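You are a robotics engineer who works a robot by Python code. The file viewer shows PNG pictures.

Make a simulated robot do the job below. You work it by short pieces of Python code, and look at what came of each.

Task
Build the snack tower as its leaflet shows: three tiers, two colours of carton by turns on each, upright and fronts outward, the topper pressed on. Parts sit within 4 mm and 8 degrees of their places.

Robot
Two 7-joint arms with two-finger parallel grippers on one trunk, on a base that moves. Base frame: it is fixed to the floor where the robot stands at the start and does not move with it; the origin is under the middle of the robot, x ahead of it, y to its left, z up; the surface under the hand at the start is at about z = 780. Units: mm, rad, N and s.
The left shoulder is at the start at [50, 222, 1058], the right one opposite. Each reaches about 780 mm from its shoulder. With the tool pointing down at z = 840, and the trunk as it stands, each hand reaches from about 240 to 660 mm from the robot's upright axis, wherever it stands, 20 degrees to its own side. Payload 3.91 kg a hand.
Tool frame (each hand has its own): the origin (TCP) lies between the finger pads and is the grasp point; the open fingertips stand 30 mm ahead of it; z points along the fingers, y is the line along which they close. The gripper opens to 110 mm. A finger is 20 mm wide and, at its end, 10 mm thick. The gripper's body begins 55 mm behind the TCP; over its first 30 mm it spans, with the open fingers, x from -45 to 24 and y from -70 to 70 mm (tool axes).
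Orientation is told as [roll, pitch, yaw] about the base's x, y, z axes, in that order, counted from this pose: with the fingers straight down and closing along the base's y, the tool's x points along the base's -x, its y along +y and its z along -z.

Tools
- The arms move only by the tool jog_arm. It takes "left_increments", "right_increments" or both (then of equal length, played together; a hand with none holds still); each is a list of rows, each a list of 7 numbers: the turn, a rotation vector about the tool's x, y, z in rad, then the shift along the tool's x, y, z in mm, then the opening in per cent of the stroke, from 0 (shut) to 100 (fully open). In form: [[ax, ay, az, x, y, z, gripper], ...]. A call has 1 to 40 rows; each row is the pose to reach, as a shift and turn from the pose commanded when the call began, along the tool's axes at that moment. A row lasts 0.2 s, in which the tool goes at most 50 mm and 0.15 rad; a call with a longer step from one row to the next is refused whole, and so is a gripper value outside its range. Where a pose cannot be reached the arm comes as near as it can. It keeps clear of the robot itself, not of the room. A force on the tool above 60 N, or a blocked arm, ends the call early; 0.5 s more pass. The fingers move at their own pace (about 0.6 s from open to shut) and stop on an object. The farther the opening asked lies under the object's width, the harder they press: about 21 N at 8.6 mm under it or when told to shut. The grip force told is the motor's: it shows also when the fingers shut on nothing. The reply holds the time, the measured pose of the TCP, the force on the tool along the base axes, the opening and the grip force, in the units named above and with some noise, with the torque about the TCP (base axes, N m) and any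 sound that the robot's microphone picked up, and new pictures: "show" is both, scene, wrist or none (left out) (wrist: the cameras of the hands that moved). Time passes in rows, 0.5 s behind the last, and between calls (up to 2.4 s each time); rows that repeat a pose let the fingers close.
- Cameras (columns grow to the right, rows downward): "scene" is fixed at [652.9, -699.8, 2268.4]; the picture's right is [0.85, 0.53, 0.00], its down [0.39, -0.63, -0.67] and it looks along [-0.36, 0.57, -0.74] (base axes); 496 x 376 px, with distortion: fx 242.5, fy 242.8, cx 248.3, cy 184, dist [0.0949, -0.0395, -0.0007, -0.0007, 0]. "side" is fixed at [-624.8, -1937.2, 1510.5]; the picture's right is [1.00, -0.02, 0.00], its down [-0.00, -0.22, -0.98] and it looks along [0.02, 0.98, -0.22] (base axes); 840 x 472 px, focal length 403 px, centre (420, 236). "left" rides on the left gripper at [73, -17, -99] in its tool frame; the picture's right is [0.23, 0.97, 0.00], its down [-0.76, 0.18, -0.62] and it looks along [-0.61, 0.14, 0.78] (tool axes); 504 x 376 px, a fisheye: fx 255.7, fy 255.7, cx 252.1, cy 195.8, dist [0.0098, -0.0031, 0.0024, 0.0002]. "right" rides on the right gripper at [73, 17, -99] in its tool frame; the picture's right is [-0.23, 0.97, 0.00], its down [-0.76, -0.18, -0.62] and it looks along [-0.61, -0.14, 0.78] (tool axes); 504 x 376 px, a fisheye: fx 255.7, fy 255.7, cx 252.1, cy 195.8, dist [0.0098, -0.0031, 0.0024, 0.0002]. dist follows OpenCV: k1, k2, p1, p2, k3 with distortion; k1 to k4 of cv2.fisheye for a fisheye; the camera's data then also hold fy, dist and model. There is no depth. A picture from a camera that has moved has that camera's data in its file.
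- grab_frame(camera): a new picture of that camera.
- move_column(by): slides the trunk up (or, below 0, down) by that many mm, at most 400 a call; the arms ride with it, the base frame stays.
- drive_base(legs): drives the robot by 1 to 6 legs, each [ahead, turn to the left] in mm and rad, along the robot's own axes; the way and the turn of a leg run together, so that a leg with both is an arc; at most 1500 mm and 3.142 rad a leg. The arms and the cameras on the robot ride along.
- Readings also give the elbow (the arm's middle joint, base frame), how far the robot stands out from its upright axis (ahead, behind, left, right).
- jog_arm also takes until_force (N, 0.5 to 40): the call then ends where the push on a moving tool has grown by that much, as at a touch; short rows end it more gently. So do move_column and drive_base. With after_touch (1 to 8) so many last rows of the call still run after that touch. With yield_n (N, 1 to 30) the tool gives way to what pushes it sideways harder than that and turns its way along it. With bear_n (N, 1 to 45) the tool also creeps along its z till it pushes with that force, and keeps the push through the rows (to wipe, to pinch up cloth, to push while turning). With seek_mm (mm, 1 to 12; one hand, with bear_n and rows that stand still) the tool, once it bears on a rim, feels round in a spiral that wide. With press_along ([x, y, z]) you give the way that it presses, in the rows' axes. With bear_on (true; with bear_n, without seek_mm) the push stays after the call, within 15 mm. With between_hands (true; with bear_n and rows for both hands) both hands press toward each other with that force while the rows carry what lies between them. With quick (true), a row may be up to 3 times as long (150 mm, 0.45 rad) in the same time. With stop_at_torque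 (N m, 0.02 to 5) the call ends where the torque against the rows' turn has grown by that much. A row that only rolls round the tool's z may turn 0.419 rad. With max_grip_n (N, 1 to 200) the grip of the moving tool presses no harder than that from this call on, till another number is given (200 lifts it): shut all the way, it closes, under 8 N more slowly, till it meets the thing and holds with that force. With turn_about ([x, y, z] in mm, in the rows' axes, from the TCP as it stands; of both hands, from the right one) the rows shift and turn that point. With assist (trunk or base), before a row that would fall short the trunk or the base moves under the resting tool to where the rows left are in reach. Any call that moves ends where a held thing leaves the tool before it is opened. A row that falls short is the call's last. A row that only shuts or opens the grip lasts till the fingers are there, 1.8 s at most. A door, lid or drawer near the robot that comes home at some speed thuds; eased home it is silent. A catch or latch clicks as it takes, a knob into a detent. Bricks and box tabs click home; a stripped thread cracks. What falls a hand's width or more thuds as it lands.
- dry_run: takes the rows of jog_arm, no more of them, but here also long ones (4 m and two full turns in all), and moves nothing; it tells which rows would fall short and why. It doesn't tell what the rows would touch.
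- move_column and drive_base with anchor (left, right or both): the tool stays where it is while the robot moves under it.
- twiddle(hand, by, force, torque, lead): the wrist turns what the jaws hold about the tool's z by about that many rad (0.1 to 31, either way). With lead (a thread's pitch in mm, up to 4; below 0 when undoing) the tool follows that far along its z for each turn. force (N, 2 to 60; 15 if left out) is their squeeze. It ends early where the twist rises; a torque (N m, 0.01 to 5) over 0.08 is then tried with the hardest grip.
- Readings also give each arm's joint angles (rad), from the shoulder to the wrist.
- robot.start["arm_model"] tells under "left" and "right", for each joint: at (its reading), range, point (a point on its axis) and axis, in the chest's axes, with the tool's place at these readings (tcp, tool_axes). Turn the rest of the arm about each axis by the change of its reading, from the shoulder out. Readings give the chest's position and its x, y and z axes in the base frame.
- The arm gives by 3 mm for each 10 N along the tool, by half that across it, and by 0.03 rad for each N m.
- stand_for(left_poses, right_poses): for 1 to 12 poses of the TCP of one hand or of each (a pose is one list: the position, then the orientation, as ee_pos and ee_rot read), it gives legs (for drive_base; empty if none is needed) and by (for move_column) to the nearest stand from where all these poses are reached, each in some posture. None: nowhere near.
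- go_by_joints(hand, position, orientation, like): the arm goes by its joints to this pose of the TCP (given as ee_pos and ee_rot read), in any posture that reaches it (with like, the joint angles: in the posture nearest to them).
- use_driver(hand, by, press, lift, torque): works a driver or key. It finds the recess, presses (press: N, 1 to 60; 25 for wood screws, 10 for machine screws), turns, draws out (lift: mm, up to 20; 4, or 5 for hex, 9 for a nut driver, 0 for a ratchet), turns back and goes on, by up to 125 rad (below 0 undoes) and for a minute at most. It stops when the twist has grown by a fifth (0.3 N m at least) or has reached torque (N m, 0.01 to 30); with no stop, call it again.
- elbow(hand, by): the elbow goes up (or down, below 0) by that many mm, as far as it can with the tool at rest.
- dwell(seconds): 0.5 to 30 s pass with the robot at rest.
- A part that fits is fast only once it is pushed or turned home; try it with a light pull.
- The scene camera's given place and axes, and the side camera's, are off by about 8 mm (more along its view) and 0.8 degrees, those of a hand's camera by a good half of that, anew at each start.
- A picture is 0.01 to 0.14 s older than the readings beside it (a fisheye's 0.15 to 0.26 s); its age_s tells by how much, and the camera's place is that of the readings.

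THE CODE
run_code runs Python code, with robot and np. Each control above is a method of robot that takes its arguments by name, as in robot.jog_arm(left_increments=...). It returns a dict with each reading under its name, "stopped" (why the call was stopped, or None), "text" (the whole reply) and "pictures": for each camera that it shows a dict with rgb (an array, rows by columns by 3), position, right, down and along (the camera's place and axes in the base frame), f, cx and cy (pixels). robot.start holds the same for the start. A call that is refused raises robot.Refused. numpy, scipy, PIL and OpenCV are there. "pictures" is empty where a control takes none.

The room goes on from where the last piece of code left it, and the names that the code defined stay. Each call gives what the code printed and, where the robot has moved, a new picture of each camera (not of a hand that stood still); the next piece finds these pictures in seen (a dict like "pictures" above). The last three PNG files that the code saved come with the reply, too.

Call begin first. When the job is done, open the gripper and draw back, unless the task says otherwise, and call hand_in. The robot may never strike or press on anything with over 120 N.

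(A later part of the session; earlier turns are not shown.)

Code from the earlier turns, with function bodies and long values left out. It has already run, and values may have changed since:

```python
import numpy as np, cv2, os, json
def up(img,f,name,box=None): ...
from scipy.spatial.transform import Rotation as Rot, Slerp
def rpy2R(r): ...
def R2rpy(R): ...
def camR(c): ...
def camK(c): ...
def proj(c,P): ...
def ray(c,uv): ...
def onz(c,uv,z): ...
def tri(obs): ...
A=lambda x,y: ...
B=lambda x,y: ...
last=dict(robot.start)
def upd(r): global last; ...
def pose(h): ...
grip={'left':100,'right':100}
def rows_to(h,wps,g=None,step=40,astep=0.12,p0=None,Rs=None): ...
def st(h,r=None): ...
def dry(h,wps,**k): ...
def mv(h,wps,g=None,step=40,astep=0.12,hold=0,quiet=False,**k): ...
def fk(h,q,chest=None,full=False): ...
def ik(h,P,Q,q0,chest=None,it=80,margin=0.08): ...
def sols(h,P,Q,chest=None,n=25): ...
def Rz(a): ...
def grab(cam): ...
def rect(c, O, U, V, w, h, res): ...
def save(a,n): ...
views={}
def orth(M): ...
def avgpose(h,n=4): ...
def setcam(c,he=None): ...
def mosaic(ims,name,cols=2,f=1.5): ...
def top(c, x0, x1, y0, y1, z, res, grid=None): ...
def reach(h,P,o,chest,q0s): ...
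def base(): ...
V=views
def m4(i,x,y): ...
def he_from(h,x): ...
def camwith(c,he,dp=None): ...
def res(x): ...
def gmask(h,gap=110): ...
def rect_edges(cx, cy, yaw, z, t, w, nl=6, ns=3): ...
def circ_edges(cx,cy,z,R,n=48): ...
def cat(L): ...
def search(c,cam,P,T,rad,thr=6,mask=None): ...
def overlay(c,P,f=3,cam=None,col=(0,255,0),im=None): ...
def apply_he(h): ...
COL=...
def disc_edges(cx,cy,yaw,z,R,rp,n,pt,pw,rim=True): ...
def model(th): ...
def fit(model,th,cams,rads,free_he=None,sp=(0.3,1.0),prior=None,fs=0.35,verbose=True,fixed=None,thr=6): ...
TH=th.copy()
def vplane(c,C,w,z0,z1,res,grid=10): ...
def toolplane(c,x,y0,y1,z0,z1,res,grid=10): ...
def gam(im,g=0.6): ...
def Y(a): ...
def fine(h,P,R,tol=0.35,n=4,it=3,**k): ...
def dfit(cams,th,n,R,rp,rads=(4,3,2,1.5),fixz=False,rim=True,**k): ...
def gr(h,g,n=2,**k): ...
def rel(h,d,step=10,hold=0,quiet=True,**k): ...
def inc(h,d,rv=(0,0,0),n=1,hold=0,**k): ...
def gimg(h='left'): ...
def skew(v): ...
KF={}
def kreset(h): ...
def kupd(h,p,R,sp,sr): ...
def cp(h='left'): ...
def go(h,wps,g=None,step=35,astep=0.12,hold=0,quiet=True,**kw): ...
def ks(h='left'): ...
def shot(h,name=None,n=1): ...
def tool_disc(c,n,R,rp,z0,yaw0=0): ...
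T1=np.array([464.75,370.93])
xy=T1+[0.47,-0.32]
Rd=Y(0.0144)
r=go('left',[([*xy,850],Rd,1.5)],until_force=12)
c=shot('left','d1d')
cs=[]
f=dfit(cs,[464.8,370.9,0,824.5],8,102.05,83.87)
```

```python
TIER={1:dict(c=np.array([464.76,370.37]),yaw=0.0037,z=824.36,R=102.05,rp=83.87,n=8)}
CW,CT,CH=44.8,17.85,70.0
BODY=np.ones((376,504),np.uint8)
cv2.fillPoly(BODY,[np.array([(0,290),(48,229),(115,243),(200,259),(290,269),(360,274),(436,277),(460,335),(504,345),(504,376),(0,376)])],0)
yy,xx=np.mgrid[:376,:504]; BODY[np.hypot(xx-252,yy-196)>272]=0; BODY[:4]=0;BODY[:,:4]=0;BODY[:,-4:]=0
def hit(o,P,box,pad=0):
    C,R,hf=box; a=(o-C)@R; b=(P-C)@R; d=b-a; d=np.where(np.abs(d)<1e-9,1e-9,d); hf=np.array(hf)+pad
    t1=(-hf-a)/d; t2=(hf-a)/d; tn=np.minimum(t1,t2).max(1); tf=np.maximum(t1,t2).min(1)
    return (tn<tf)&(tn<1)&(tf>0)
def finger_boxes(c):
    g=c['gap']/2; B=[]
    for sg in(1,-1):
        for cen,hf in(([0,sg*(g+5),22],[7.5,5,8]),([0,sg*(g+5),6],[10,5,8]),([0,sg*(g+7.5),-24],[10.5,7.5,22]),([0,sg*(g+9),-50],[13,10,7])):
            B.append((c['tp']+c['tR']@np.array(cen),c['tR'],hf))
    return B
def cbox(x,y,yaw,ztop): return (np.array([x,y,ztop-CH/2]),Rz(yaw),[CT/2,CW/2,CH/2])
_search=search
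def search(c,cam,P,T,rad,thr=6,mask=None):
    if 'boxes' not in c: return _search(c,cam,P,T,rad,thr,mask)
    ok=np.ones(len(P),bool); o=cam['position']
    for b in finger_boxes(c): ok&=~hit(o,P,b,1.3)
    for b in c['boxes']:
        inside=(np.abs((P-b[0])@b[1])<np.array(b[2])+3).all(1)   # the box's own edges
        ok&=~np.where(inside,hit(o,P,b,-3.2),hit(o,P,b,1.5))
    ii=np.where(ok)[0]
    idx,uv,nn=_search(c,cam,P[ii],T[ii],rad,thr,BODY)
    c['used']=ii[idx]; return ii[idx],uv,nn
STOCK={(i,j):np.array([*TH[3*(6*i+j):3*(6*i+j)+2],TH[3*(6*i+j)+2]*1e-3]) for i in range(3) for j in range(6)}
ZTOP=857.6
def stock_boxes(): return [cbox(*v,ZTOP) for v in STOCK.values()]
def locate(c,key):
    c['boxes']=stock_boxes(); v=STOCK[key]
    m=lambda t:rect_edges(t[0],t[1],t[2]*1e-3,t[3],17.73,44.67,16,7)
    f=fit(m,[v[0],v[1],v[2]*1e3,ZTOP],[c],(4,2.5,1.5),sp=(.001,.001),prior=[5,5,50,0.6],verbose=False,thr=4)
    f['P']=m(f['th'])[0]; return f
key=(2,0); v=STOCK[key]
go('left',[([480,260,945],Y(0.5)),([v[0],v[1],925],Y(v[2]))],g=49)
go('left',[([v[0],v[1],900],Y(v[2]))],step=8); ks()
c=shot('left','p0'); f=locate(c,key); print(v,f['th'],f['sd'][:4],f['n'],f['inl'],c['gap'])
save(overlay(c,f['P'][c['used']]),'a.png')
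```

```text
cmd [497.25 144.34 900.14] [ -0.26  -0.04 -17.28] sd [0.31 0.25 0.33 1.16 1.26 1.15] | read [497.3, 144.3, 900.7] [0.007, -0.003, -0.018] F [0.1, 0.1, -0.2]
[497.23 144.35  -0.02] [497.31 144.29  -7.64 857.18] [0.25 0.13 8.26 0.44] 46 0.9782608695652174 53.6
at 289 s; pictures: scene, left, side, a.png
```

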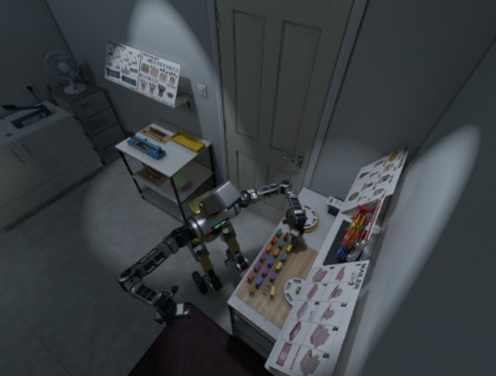

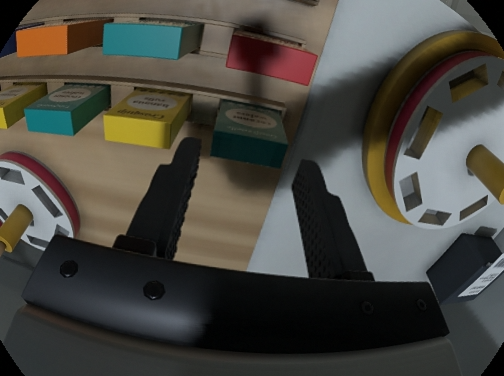

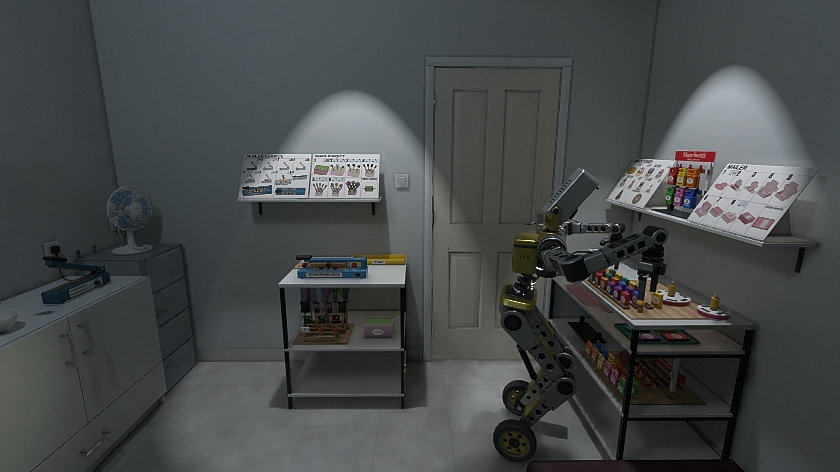

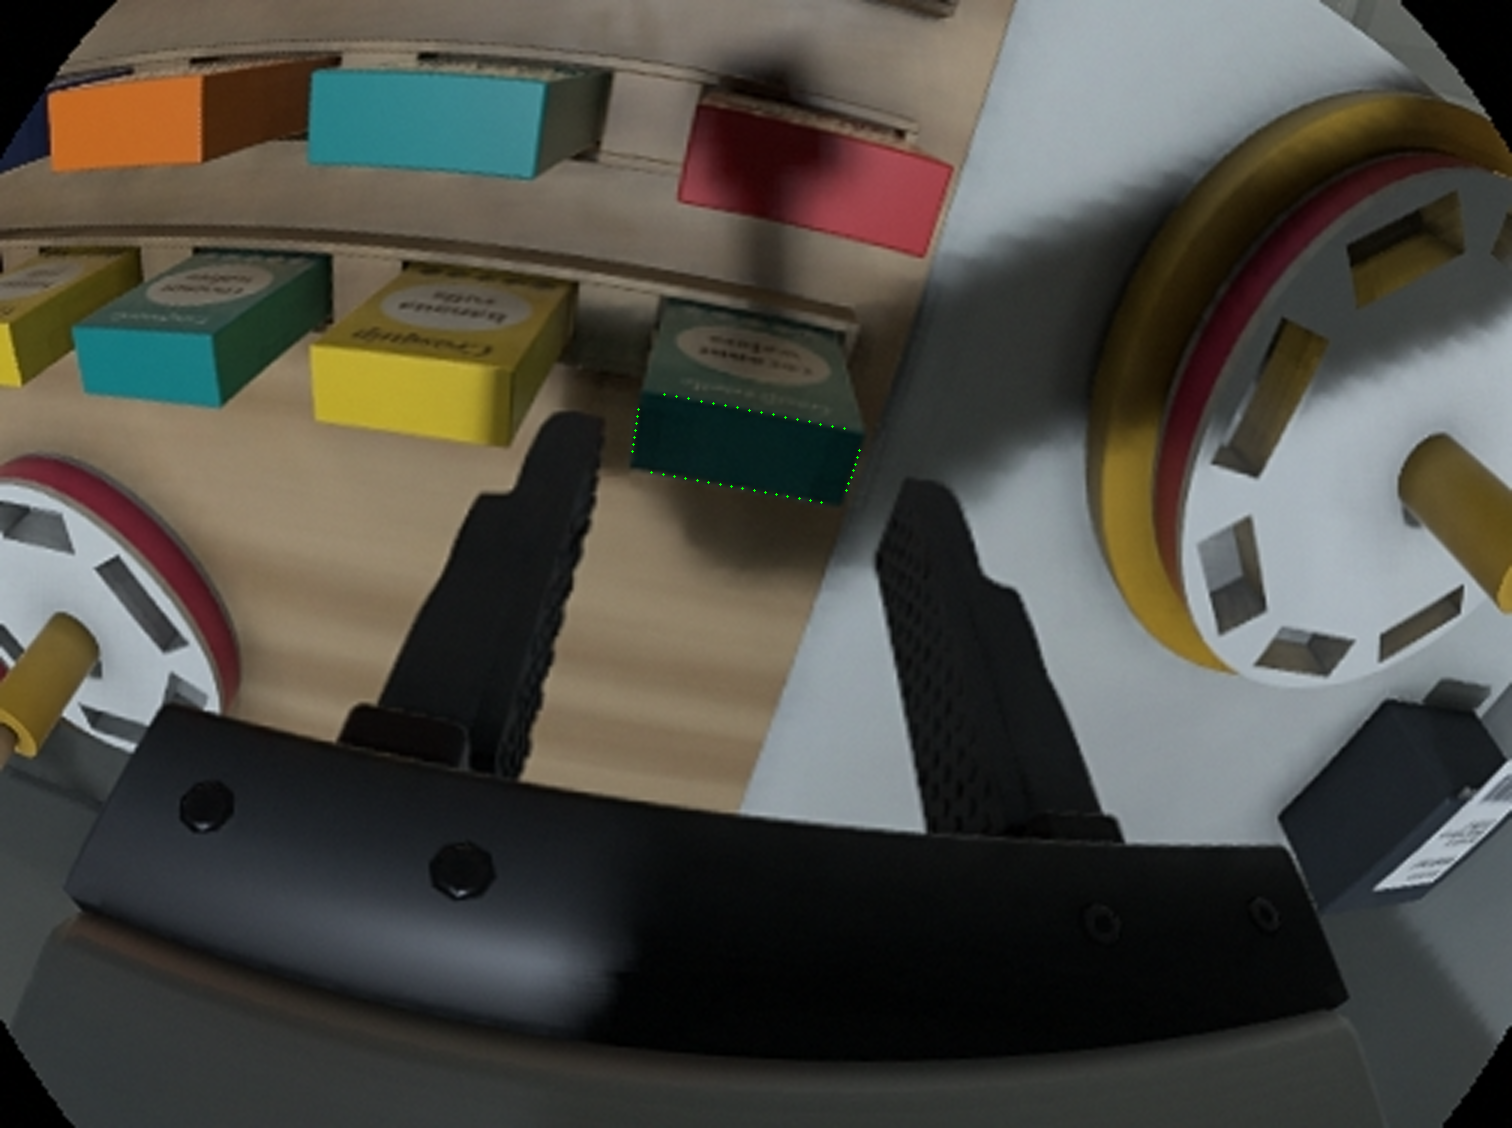

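```python
ZG=858.5
r=go('left',[([v[0],v[1],ZG],Y(v[2]))],step=6,until_force=4); print(r['stopped']); ks()
gr('left',37,4); st('left')
r=go('left',[([v[0],v[1],ZG+25],Y(v[2]),6),([v[0],v[1],945],Y(v[2]),20)]); ks(); st('left')
del STOCK[key]
c=shot('left','h0'); print(last['left_mean force'])
def carton_edges(h=CH):
    # local frame: origin top centre, x thickness (camera on the -x side), y width, z up
    L=[rect_edges(0,0,0,0,17.73,44.67,16,5)]
    a=np.linspace(-.42,.42,16)[:,None]; b=np.linspace(.05,.95,22)[:,None]
    L.append((np.array([-8.87,0,-h])+a*[0,44.67,0],np.tile([0,1.,0],(16,1))))
    for sg in(1,-1): L.append((np.array([-8.87,sg*22.33,0])+b*[0,0,-h],np.tile([0,0,1.],(22,1))))
    return cat(L)
def in_hand(c,x0=(0,0,-1,0,0,0),freeh=False):
    cc=dict(c); cc['tp']=np.zeros(3); cc['tR']=Y(0); setcam(cc); cc['boxes']=[]
    def m(t):
        P,T=carton_edges(t[6]); Q=Rot.from_rotvec(t[3:6]*1e-3).as_matrix(); return P@Q.T+t[:3],T@Q.T
    f=fit(m,[*x0,CH],[cc],(4,2.5,1.5),sp=(.001,.001),prior=[3,1,3,10,40,10,5 if freeh else .01],verbose=False,thr=4)
    t=f['th']; f['Q']=Rot.from_rotvec(t[3:6]*1e-3).as_matrix(); f['bot']=t[:3]+f['Q']@[0,0,-t[6]]; f['P']=m(t)[0]; f['cc']=cc
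    return f
f=in_hand(c,freeh=True); print(f['th'],f['sd'][:7],f['bot'],f['n'],f['inl'])
save(overlay(f['cc'],f['P'][f['cc']['used']]),'a.png')
```

```text
None
cmd [497.17 144.38 858.43] [  0.55  -0.25 -17.49] sd [0.29 0.25 0.3  1.1  1.21 1.09] | read [496.8, 144.4, 858.5] [0.007, -0.003, -0.018] F [-0.1, 0.2, 0.3]
left pos [496.7, 144.6, 858.5] rot [0.001, -0.005, -0.018] F [0.7, 0.0, -0.1] gap 44.3 gF 8.4 elb [297.7, 353.8, 1048.5] stop None t 292.6
cmd [497.24 144.35 945.04] [ -0.09  -0.57 -17.41] sd [0.27 0.24 0.28 1.06 1.17 1.05] | read [497.6, 144.3, 945.2] [-0.001, -0.007, -0.02] F [1.5, -0.1, -1.4]
left pos [497.6, 144.3, 945.2] rot [-0.001, -0.007, -0.02] F [1.5, -0.1, -1.4] gap 44.3 gF 8.3 elb [307.1, 352.1, 1058.5] stop None t 294.9
[0.03, -0.34, -0.36]
[ 0.39  0.29 -1.03 -1.71 10.99  1.24 69.06] [0.32 0.31 0.43 6.25 6.33 6.01 0.95] [ -0.37   0.17 -70.08] 72 0.9861111111111112
at 295 s; pictures: scene, left, side, a.png
```

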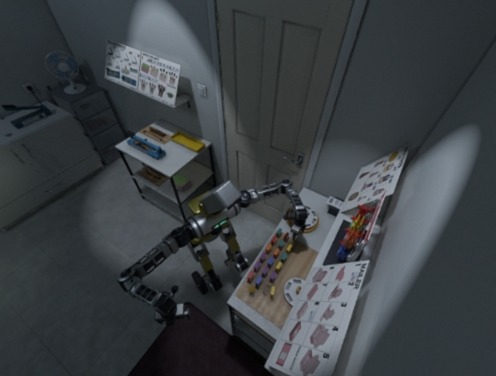

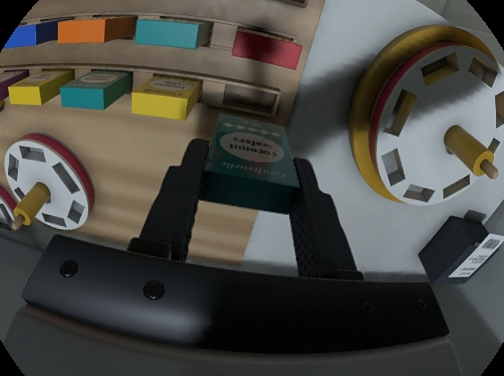

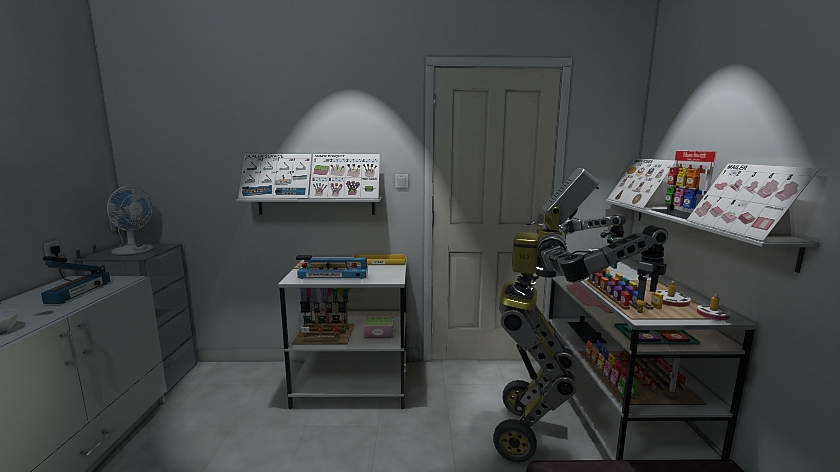

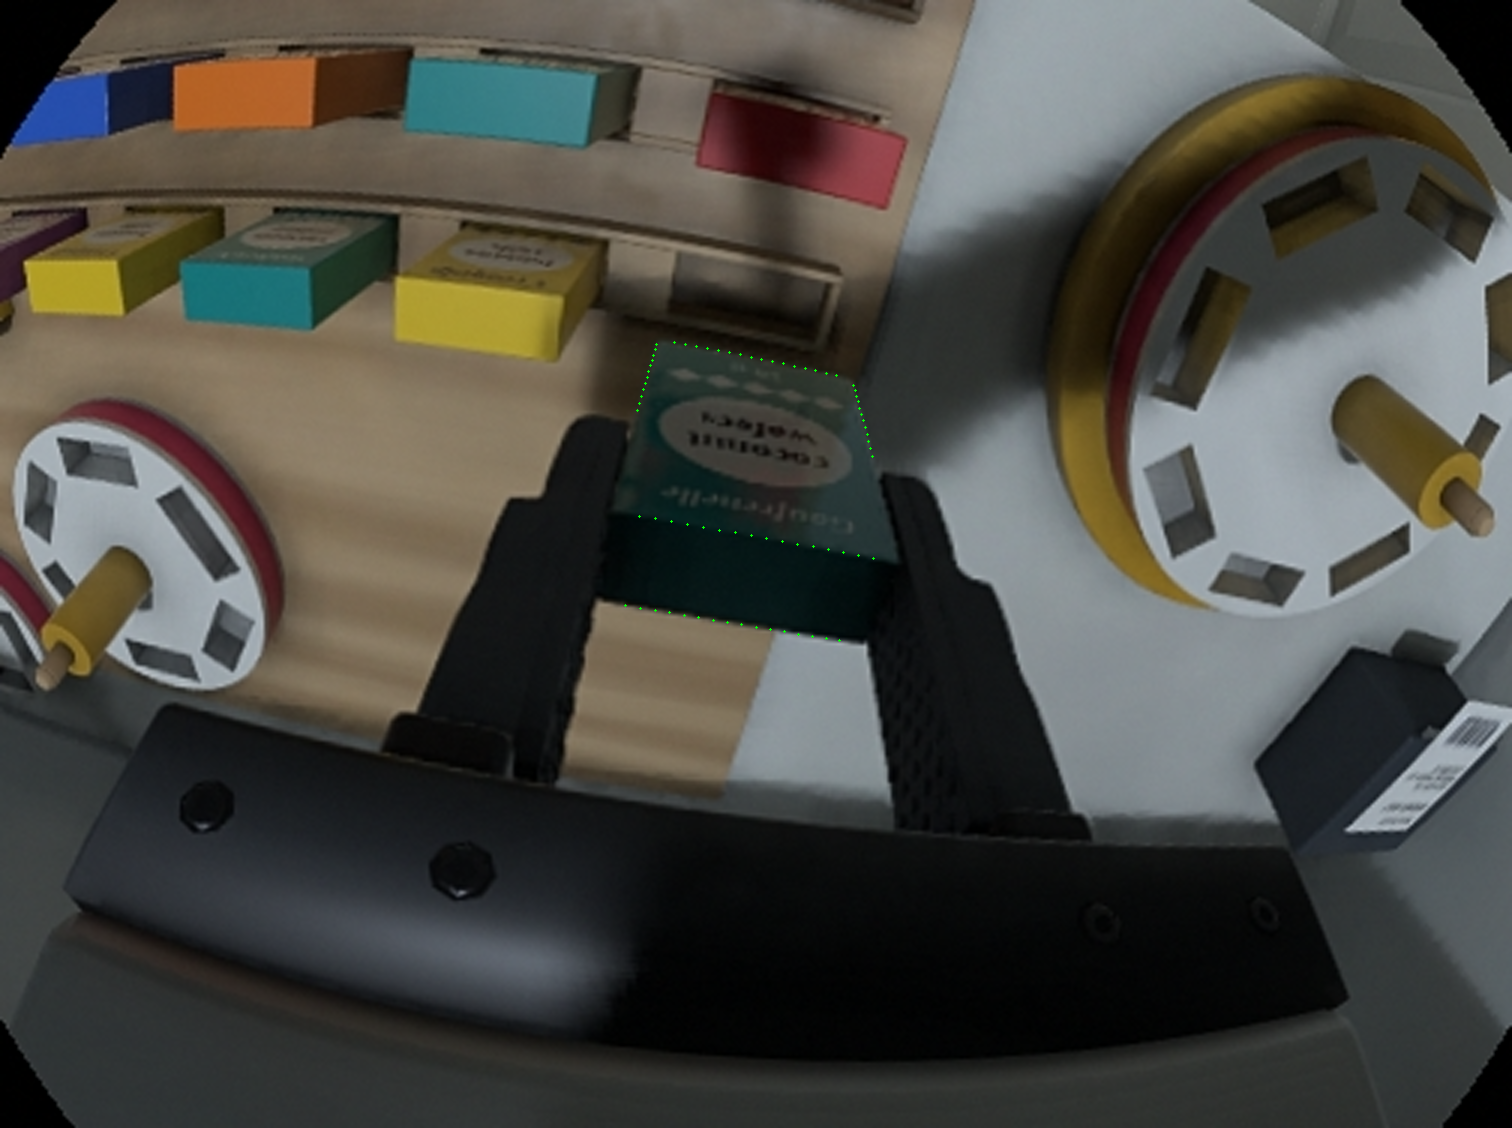

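```python
PLACED={}   # (tier,k)->(x,y,yaw,ztop)
def pocket(t,k,T=None):
    T=T or TIER[t]; a=T['yaw']+k*2*np.pi/T['n']; return T['c']+T['rp']*np.array([np.cos(a),np.sin(a)]),a
def tower_boxes():
    B=[cbox(*v) for v in PLACED.values()]
    for t,T in TIER.items():
        for a in(0,np.pi/4):
            B.append((np.r_[T['c'],T['z']+28],Rz(a),[12.5,12.5,28])); B.append((np.r_[T['c'],T['z']+66],Rz(a),[5,5,10]))
    return B
def held_box(c,fh):
    Rw=c['tR']@Y(0).T; t=fh['th']; return (c['tp']+Rw@(t[:3]+fh['Q']@[0,0,-CH/2]),Rw@fh['Q'],[CT/2,CW/2,CH/2])
def loc_tier(c,t,fh=None,rads=(4,2.5,1.5)):
    T=TIER[t]; c['boxes']=tower_boxes()+([held_box(c,fh)] if fh else [])
    def m(x):
        L=[]
        for k in range(T['n']):
            if (t,k) in PLACED: continue
            a=x[2]*1e-3+k*2*np.pi/T['n']; L.append(rect_edges(x[0]+T['rp']*np.cos(a),x[1]+T['rp']*np.sin(a),a,x[3],20.05,46.97,14,6))
        L.append(circ_edges(x[0],x[1],x[3],T['R'],120)); return cat(L)
    f=fit(m,[*T['c'],T['yaw']*1e3,T['z']],[c],rads,sp=(.001,1.0),prior=[3,3,30,0.7],verbose=False,thr=4)
    x=f['th']; f['T']=dict(T,c=x[:2],yaw=x[2]*1e-3,z=x[3]); f['P']=m(x)[0]; return f
def wrap(a): return (a+np.pi)%(2*np.pi)-np.pi
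def aim(t,k,psi,fh,T=None):
    xy,a=pocket(t,k,T); ps=psi+((a-psi+np.pi/2)%np.pi-np.pi/2)-fh['th'][5]*1e-3*0.5
    return xy-(Rz(ps)@fh['bot'])[:2],ps
fh=in_hand(c); print(fh['th'],fh['bot'])
t,k,psi=1,4,0
xy,ps=aim(t,k,psi,fh); zc=TIER[t]['z']-fh['bot'][2]
go('left',[([440,250,985],Y(ps)),([*xy,985],Y(ps)),([*xy,zc+22],Y(ps),25),([*xy,zc+10],Y(ps),4)]); ks()
c=shot('left','q0'); fh=in_hand(c,fh['th'][:6]); ft=loc_tier(c,t,fh)
print(fh['th'],fh['bot'],fh['n'],fh['inl']); print(ft['th'],ft['sd'][:4],ft['n'],ft['inl'])
xy2,ps2=aim(t,k,psi,fh,ft['T']); print('corr',xy2-cp()[0][:2],ps2-ps)
im=overlay(c,ft['P'][c['used']]); save(overlay(fh['cc'],fh['P'][fh['cc']['used']],col=(255,0,0),im=im),'a.png')
```

```text
[ 0.31  0.31 -0.92 -1.2   5.51  2.34 70.  ] [ -0.08   0.22 -70.92]
cmd [380.95 369.97 905.25] [-0.08 -0.03  2.25] sd [0.25 0.25 0.28 1.04 1.13 1.02] | read [380.5, 371.0, 905.1] [-0.001, 0.0, 0.0] F [0.4, 0.0, -0.4]
[ 1.08  0.24 -1.96 -4.27  8.32 -1.62 70.  ] [  0.49  -0.06 -71.96] 72 0.8888888888888888
[464.85 370.54   5.91 824.45] [0.11 0.14 1.86 0.18] 194 0.9587628865979382
corr [-0.46  0.13] 0.004189530325671398
at 299 s; pictures: scene, left, side, a.png
```

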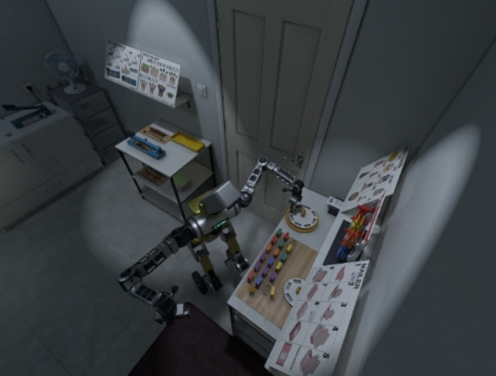

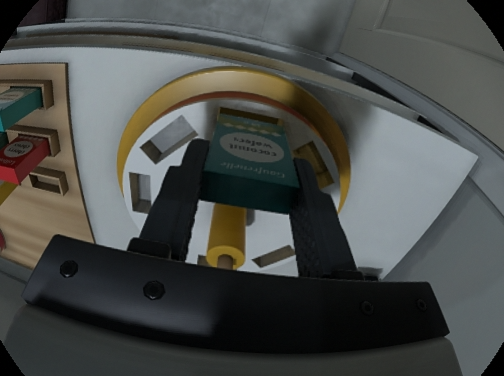

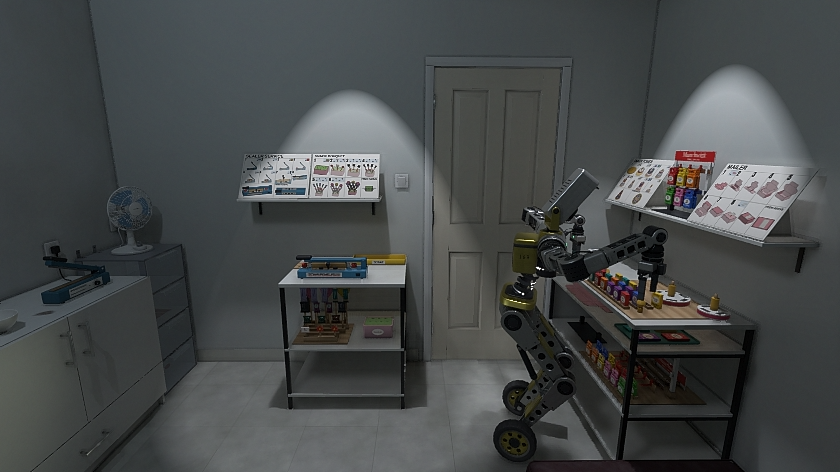

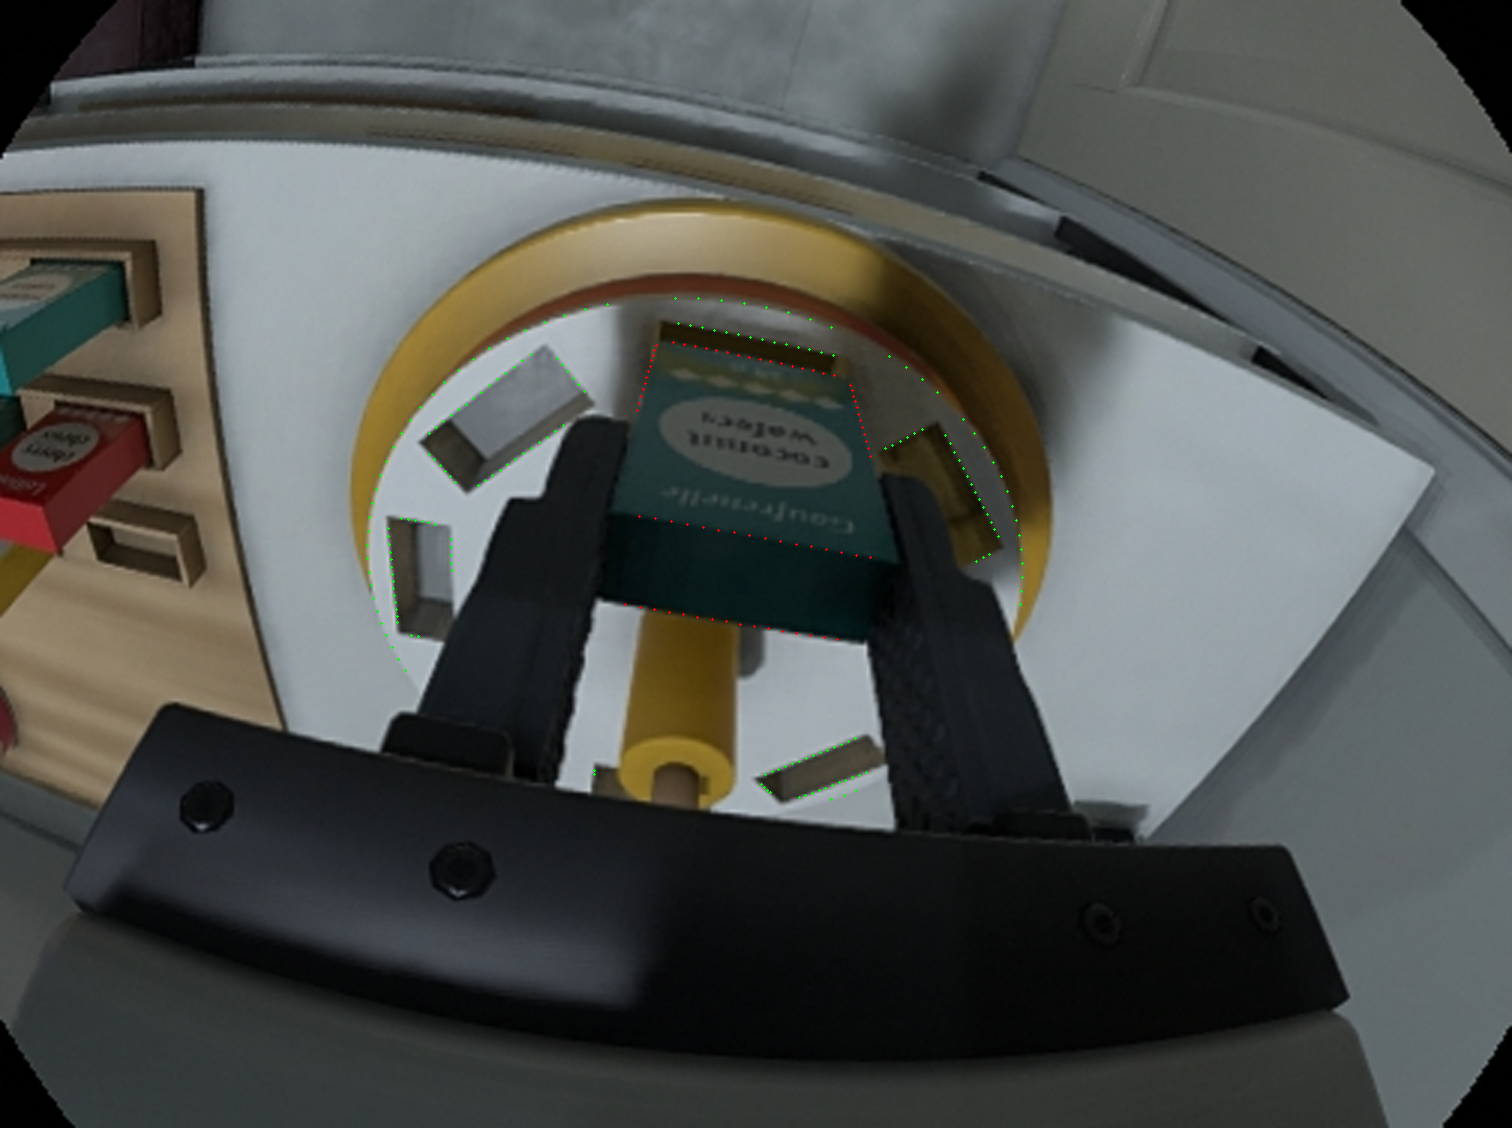

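```python
def in_hand(c,z0=-0.95,x0=None,sz=0.15):
    cc=dict(c); cc['tp']=np.zeros(3); cc['tR']=Y(0); setcam(cc); cc['boxes']=[]
    P0_,T0_=carton_edges()
    def m(t):
        Q=Rot.from_rotvec(t[3:6]*1e-3).as_matrix(); return P0_@Q.T+t[:3],T0_@Q.T
    f=fit(m,[0.3,0.25,z0,-1,0,0],[cc],(3,2,1.5),sp=(.001,.001),prior=[3,.3,sz,3,40,4],verbose=False,thr=4)
    t=f['th']; f['Q']=Rot.from_rotvec(t[3:6]*1e-3).as_matrix(); f['bot']=t[:3]+f['Q']@[0,0,-CH]; f['P']=m(t)[0]; f['cc']=cc
    return f
for kk in('h0','q0'): fh=in_hand(views[kk]); print(fh['th'],fh['bot'],fh['inl'])
xy2,ps2=aim(t,k,psi,fh,ft['T']); print('corr',xy2-cp()[0][:2],ps2-ps)
r=go('left',[([*xy2,zc+6],Y(ps2),4),([*xy2,zc-26],Y(ps2),3)],until_force=2.5); print(r['stopped']); ks(); print('depth',zc-cp()[0][2])
c=shot('left','q1'); print(last['left_mean force']); fh=in_hand(c,sz=3); print(fh['th'],fh['inl'])
up(c['rgb'],3,'a.png')
```

```text
[ 0.33  0.29 -0.95 -1.14  5.75  0.89] [ -0.07   0.21 -70.95] 0.9861111111111112
[ 0.35  0.18 -1.   -1.43  3.7  -0.29] [  0.09   0.08 -71.  ] 0.7777777777777778
corr [-0.05 -0.  ] 0.003526785084676828
stopped in row 12 (left hand): the force on the tool changed by as much as was asked; the commanded pose now lies on the row's line, as far along as the tool got
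cmd [380.86 369.99 874.1 ] [-0.08 -0.02  2.25] sd [0.35 0.35 0.7  1.03 1.13 1.01] | read [380.7, 370.1, 874.1] [0.0, 0.001, 0.008] F [0.8, 0.3, -0.3]
depth 21.180430638907637
[0.12, 0.3, 0.32]
[ 1.11  0.45 -1.94 -0.28 -7.68  0.47] 0.85
at 302 s; pictures: scene, left, side, a.png
```

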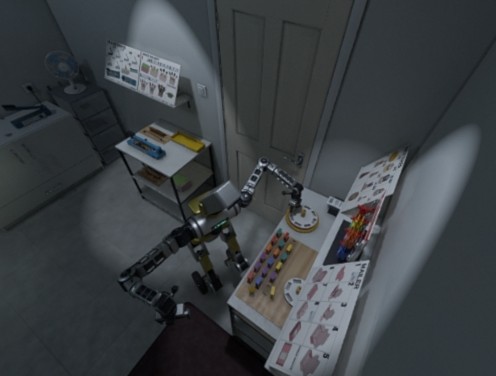

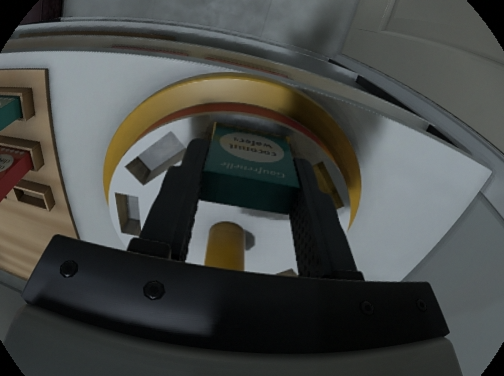

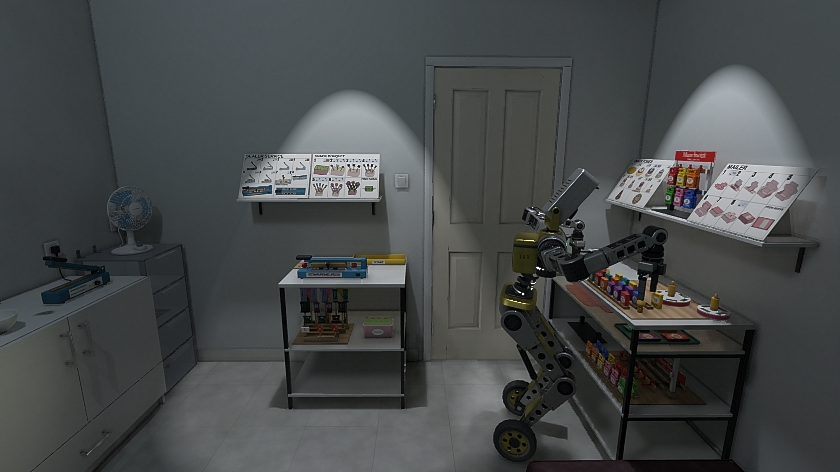

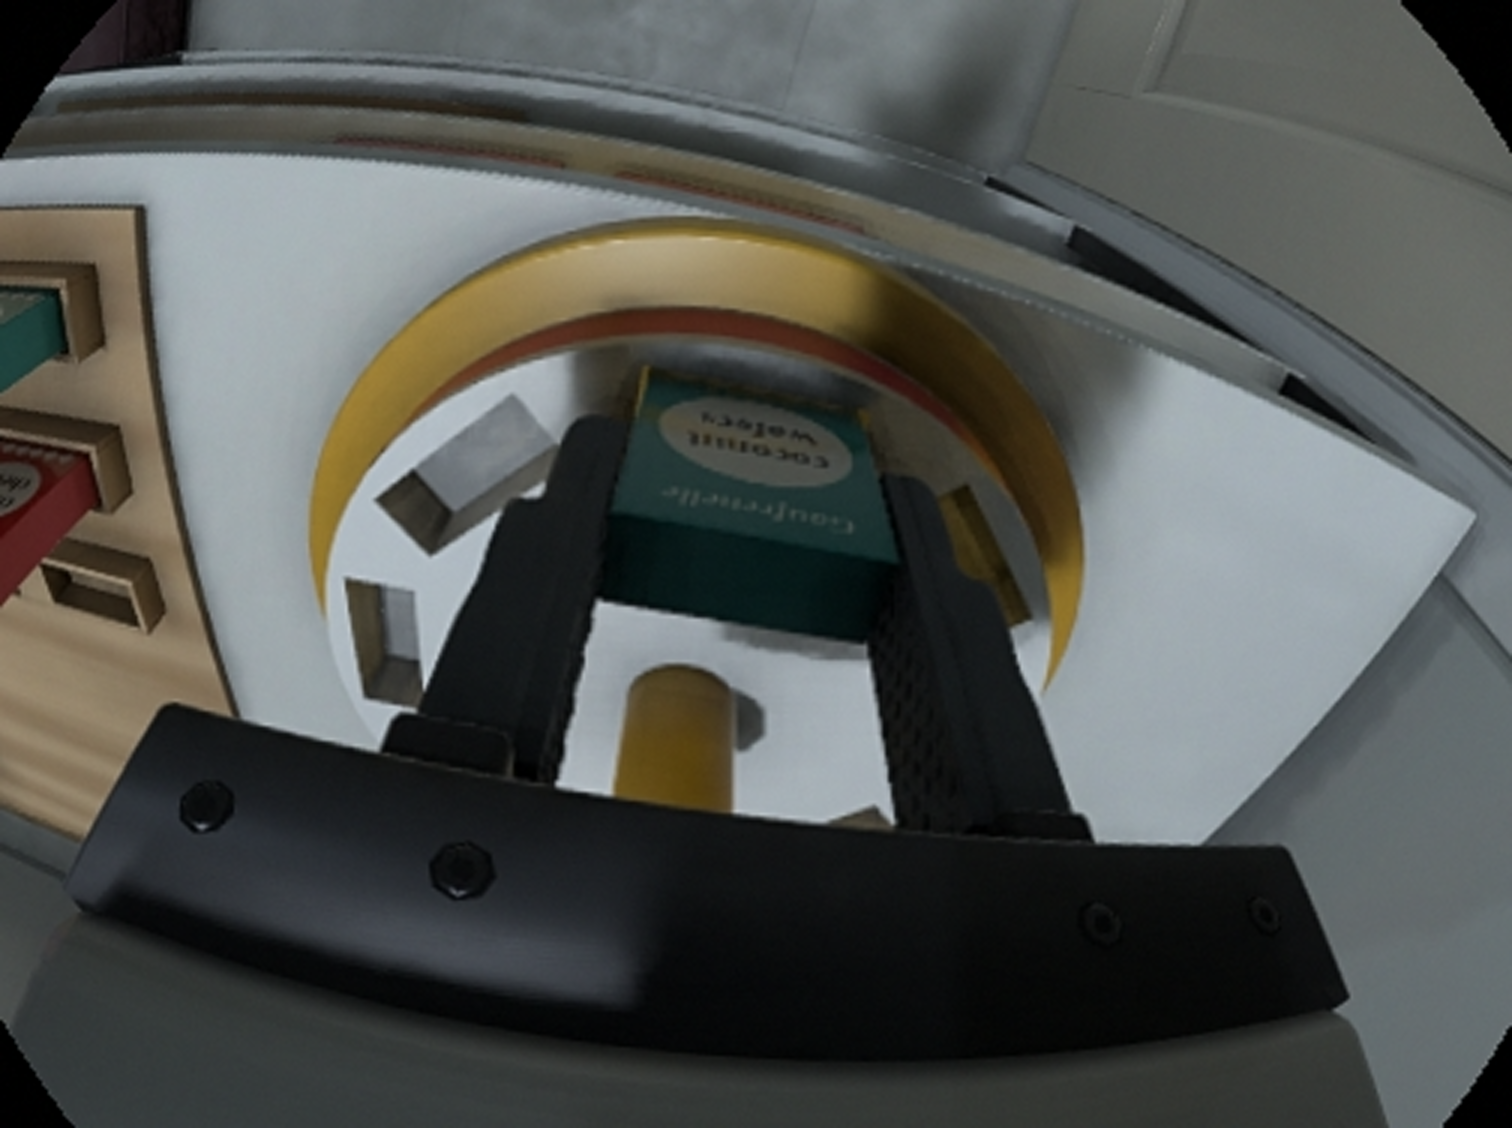

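```python
KF['left']['R']=Y(ps2)
def release(t,k,zup):
    p,R=cp(); gr('left',46.5,3)
    go('left',[([p[0],p[1],p[2]+42],R)],step=7)
    xy,a=pocket(t,k); zt=TIER[t]['z']+49
    c=shot('left',f'chk{t}_{k}'); c['boxes']=tower_boxes()
    m=lambda x:rect_edges(x[0],x[1],x[2]*1e-3,x[3],17.73,44.67,16,7)
    f=fit(m,[*xy,a*1e3,zt],[c],(5,3,1.5),sp=(.001,.001),prior=[3,3,50,3],verbose=False,thr=4); x=f['th']
    print('placed',t,k,'offset',x[:2]-xy,'yaw',round(x[2]-a*1e3,1),'top-disc',round(x[3]-TIER[t]['z'],1),'n',f['n'],'inl',round(f['inl'],2))
    PLACED[(t,k)]=(*xy,a,zt)
    go('left',[([p[0],p[1],max(zup,p[2]+46)],R)])
    return c
yawnow=[0.0]
def travel(P,psi,**kw):
    # level hand, yaw unwrapped
    p,R=cp(); y0=yawnow[0]+wrap(R2rpy(R)[2]-yawnow[0]); n=max(1,int(np.ceil(abs(psi-y0)/1.6)))
    for i in range(1,n+1):
        r=go('left',[(p+(np.array(P,float)-p)*i/n,Y(y0+(psi-y0)*i/n))],**kw); assert not r['stopped'],r['stopped']
    yawnow[0]=psi
def pick(key,rev=False,zh=945,ztr=None):
    v=STOCK[key]; psi=v[2]-(np.pi if rev else 0); grip['left']=49
    z=cp()[0][2]
    travel([v[0],v[1],z if ztr is None else ztr],psi)
    go('left',[([v[0],v[1],912],Y(psi)),([v[0],v[1],900],Y(psi),4)])
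    c=shot('left'); f=locate(c,key); x=f['th']; d=x[:2]-v[:2]
    print('pick',key,COL[key[0]][key[1]],'d',d,'dyaw',round(x[2]-v[2]*1e3,1),'z',round(x[3],1),'n',f['n'],'inl',round(f['inl'],2),'gap',c['gap'])
    assert np.linalg.norm(d)<2.5 and f['inl']>0.7 and f['n']>25
    xy=v[:2]+0.7*d
    go('left',[([*xy,893],Y(psi))])
    r=go('left',[([*xy,ZG],Y(psi))],step=5,until_force=4); assert not r['stopped'],r['stopped']
    gr('left',37,4); assert 42.5<last['left_finger_gap']<46.5 and last['left_grasp_force']>5,(last['left_finger_gap'],last['left_grasp_force'])
    r=go('left',[([*xy,ZG+25],Y(psi),6),([*xy,zh],Y(psi),25)]); assert not r['stopped'],r['stopped']
    del STOCK[key]
    c=shot('left','held'); fh=in_hand(c); print('  in hand',fh['th'],'bot',fh['bot'],'inl',round(fh['inl'],2),'n',fh['n'])
    assert fh['inl']>0.6 and abs(fh['th'][4])<35
    return fh
def place(t,k,psi,fh,zs):
    xy,ps=aim(t,k,psi,fh); zc=TIER[t]['z']-fh['bot'][2]
    p,R=cp()
    if p[2]<zs-2: go('left',[([p[0],p[1],zs],R)])
    travel([*xy,zs],ps)
    r=go('left',[([*xy,zc+22],Y(ps),20),([*xy,zc+11],Y(ps),3.7)]); assert not r['stopped'],r['stopped']
    c=shot('left','over'); ft=loc_tier(c,t,fh); f2=in_hand(c)
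    xy2,ps2=aim(t,k,psi,fh,ft['T'])
    print('  over',t,k,'disc',ft['th'],'n',ft['n'],'inl',round(ft['inl'],2),'corr',xy2-xy,round((ps2-ps)*1e3,1),'bot now',f2['bot'][:2],'j',last['left_joint angles'])
    assert np.linalg.norm(xy2-xy)<2.5 and ft['inl']>0.65 and ft['n']>40 and np.linalg.norm(f2['bot'][:2]-fh['bot'][:2])<1.2
    go('left',[([*xy2,zc+6],Y(ps2))])
    r=go('left',[([*xy2,zc-26],Y(ps2),3)],until_force=2.5); dep=zc-cp()[0][2]
    print('  depth',round(dep,1),'F',last['left_contact_force'])
    assert r['stopped'] and 19<dep<23.5,dep
    return release(t,k,zs)
c=release(1,4,985)
fh=pick((1,1)); c2=place(1,2,-np.pi/2,fh,985)
mosaic([c['rgb'],views['over']['rgb'],c2['rgb']],'a.png')
```

```text
placed 1 4 offset [0.46 0.24] yaw 6.1 top-disc 48.8 n 46 inl 1.0
pick (1, 1) teal d [-0.32  0.41] dyaw -4.3 z 858.1 n 42 inl 0.76 gap 53.9
  in hand [ 0.    0.25 -0.92 -0.75  6.1  -0.2 ] bot [ -0.42   0.2  -70.92] inl 0.85 n 80
  over 1 2 disc [464.45 370.97  -3.87 824.45] n 166 inl 0.96 corr [0.32 0.6 ] -7.6 bot now [0.22 0.18] j [1.21, 1.845, -1.251, 1.361, 1.667, -1.566, -1.679]
  depth 20.7 F [0.0, 0.0, 0.1]
placed 1 2 offset [-0.94  0.33] yaw -8.2 top-disc 48.8 n 46 inl 1.0
at 330 s; pictures: scene, left, side, a.png
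```

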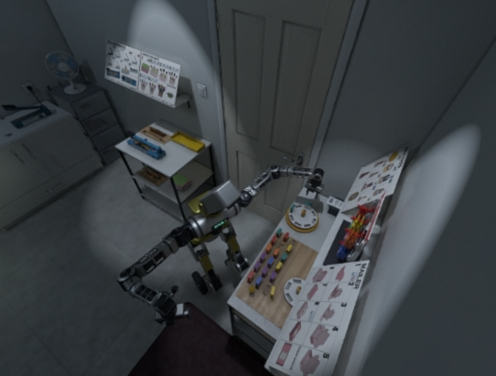

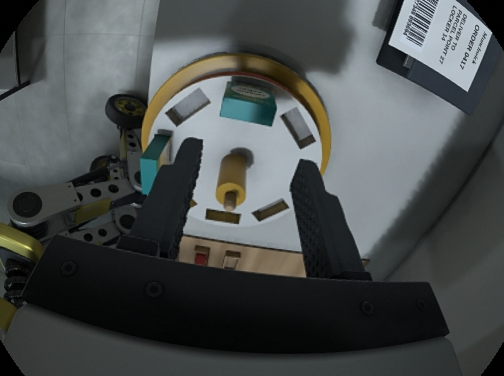

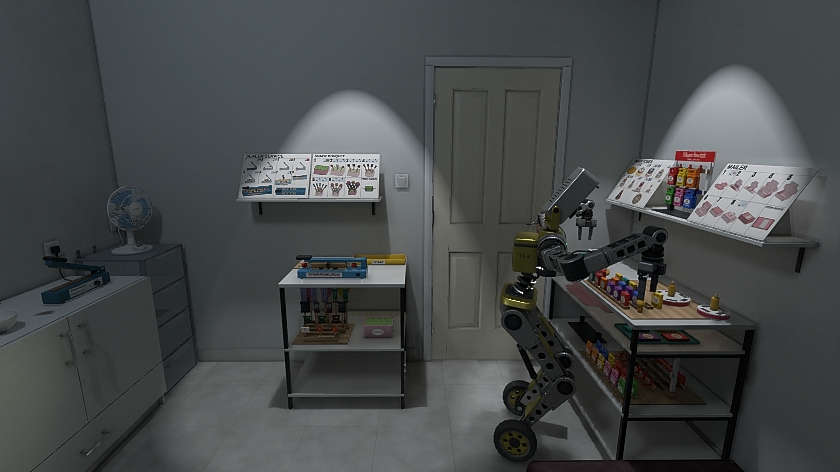

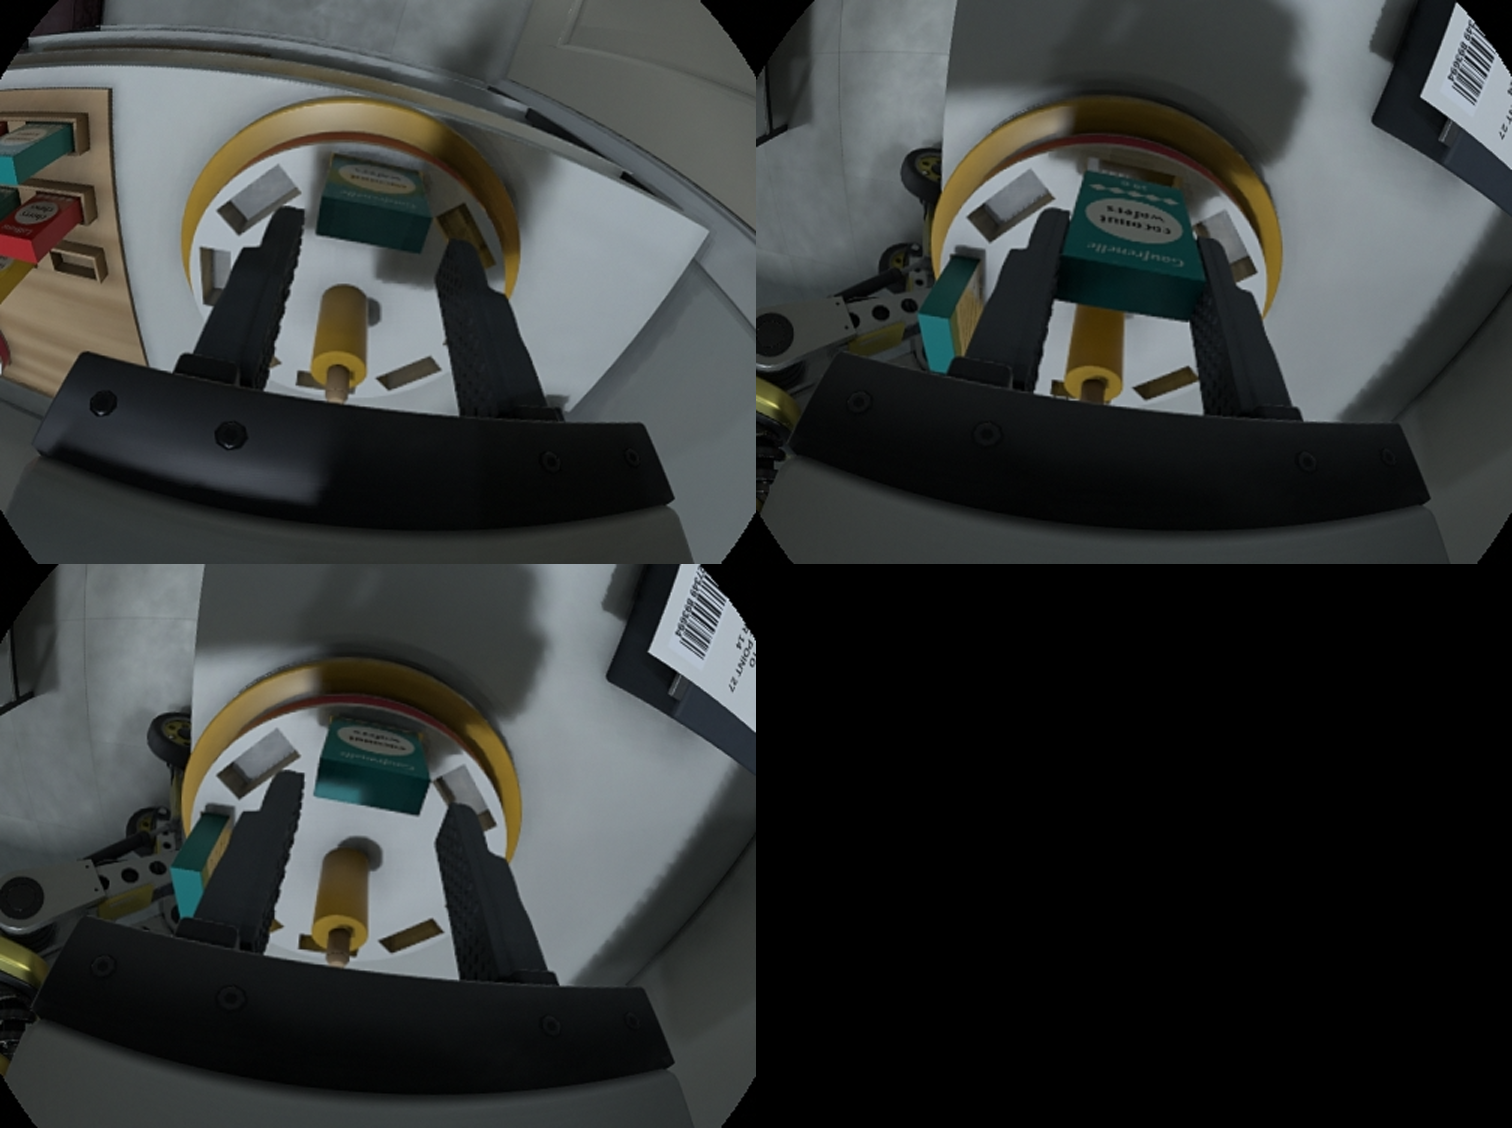

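```python
fh=pick((0,0)); c1=place(1,6,np.pi/2,fh,985); o1=views['over']; print(last['left_elbow'],last['chest position'])
fh=pick((2,2),rev=True); c2=place(1,0,0,fh,985); print(last['left_elbow'],last['chest position'])
mosaic([o1['rgb'],c1['rgb'],views['over']['rgb'],c2['rgb']],'a.png')
```

```text
pick (0, 0) teal d [-0.69  0.16] dyaw 9.5 z 857.8 n 45 inl 0.87 gap 54.0
  in hand [ 0.41  0.09 -0.94 -2.19 -1.57  1.15] bot [  0.52  -0.06 -70.94] inl 0.88 n 72
  over 1 6 disc [464.14 370.21   2.17 824.77] n 192 inl 0.98 corr [-0.75 -0.16] -1.5 bot now [0.53 0.  ] j [1.08, 1.799, -1.082, 1.881, 1.674, -1.543, 2.032]
  depth 20.8 F [0.1, -0.2, -0.1]
placed 1 6 offset [-1.02  0.49] yaw 5.5 top-disc 48.8 n 46 inl 1.0
[208.2, 392.0, 1097.8] [10.8, -85.3, 1070.1]
pick (2, 2) teal d [-0.78 -0.26] dyaw 4.4 z 857.5 n 39 inl 1.0 gap 54.0
  in hand [ 0.87  0.35 -0.96 -0.39 -3.77 -0.28] bot [  1.13   0.32 -70.96] inl 0.97 n 72
  over 1 0 disc [464.83 370.58   7.9  823.97] n 128 inl 0.98 corr [0.07 0.55] 4.2 bot now [0.97 0.34] j [1.265, 1.555, -1.234, 1.299, 1.557, -1.6, 0.093]
  depth 20.2 F [-0.2, 0.1, -0.8]
placed 1 0 offset [ 0.94 -0.08] yaw 0.7 top-disc 49.1 n 46 inl 1.0
[272.2, 374.3, 1094.4] [9.3, -86.0, 1090.0]
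at 389 s; pictures: scene, left, side, a.png
```

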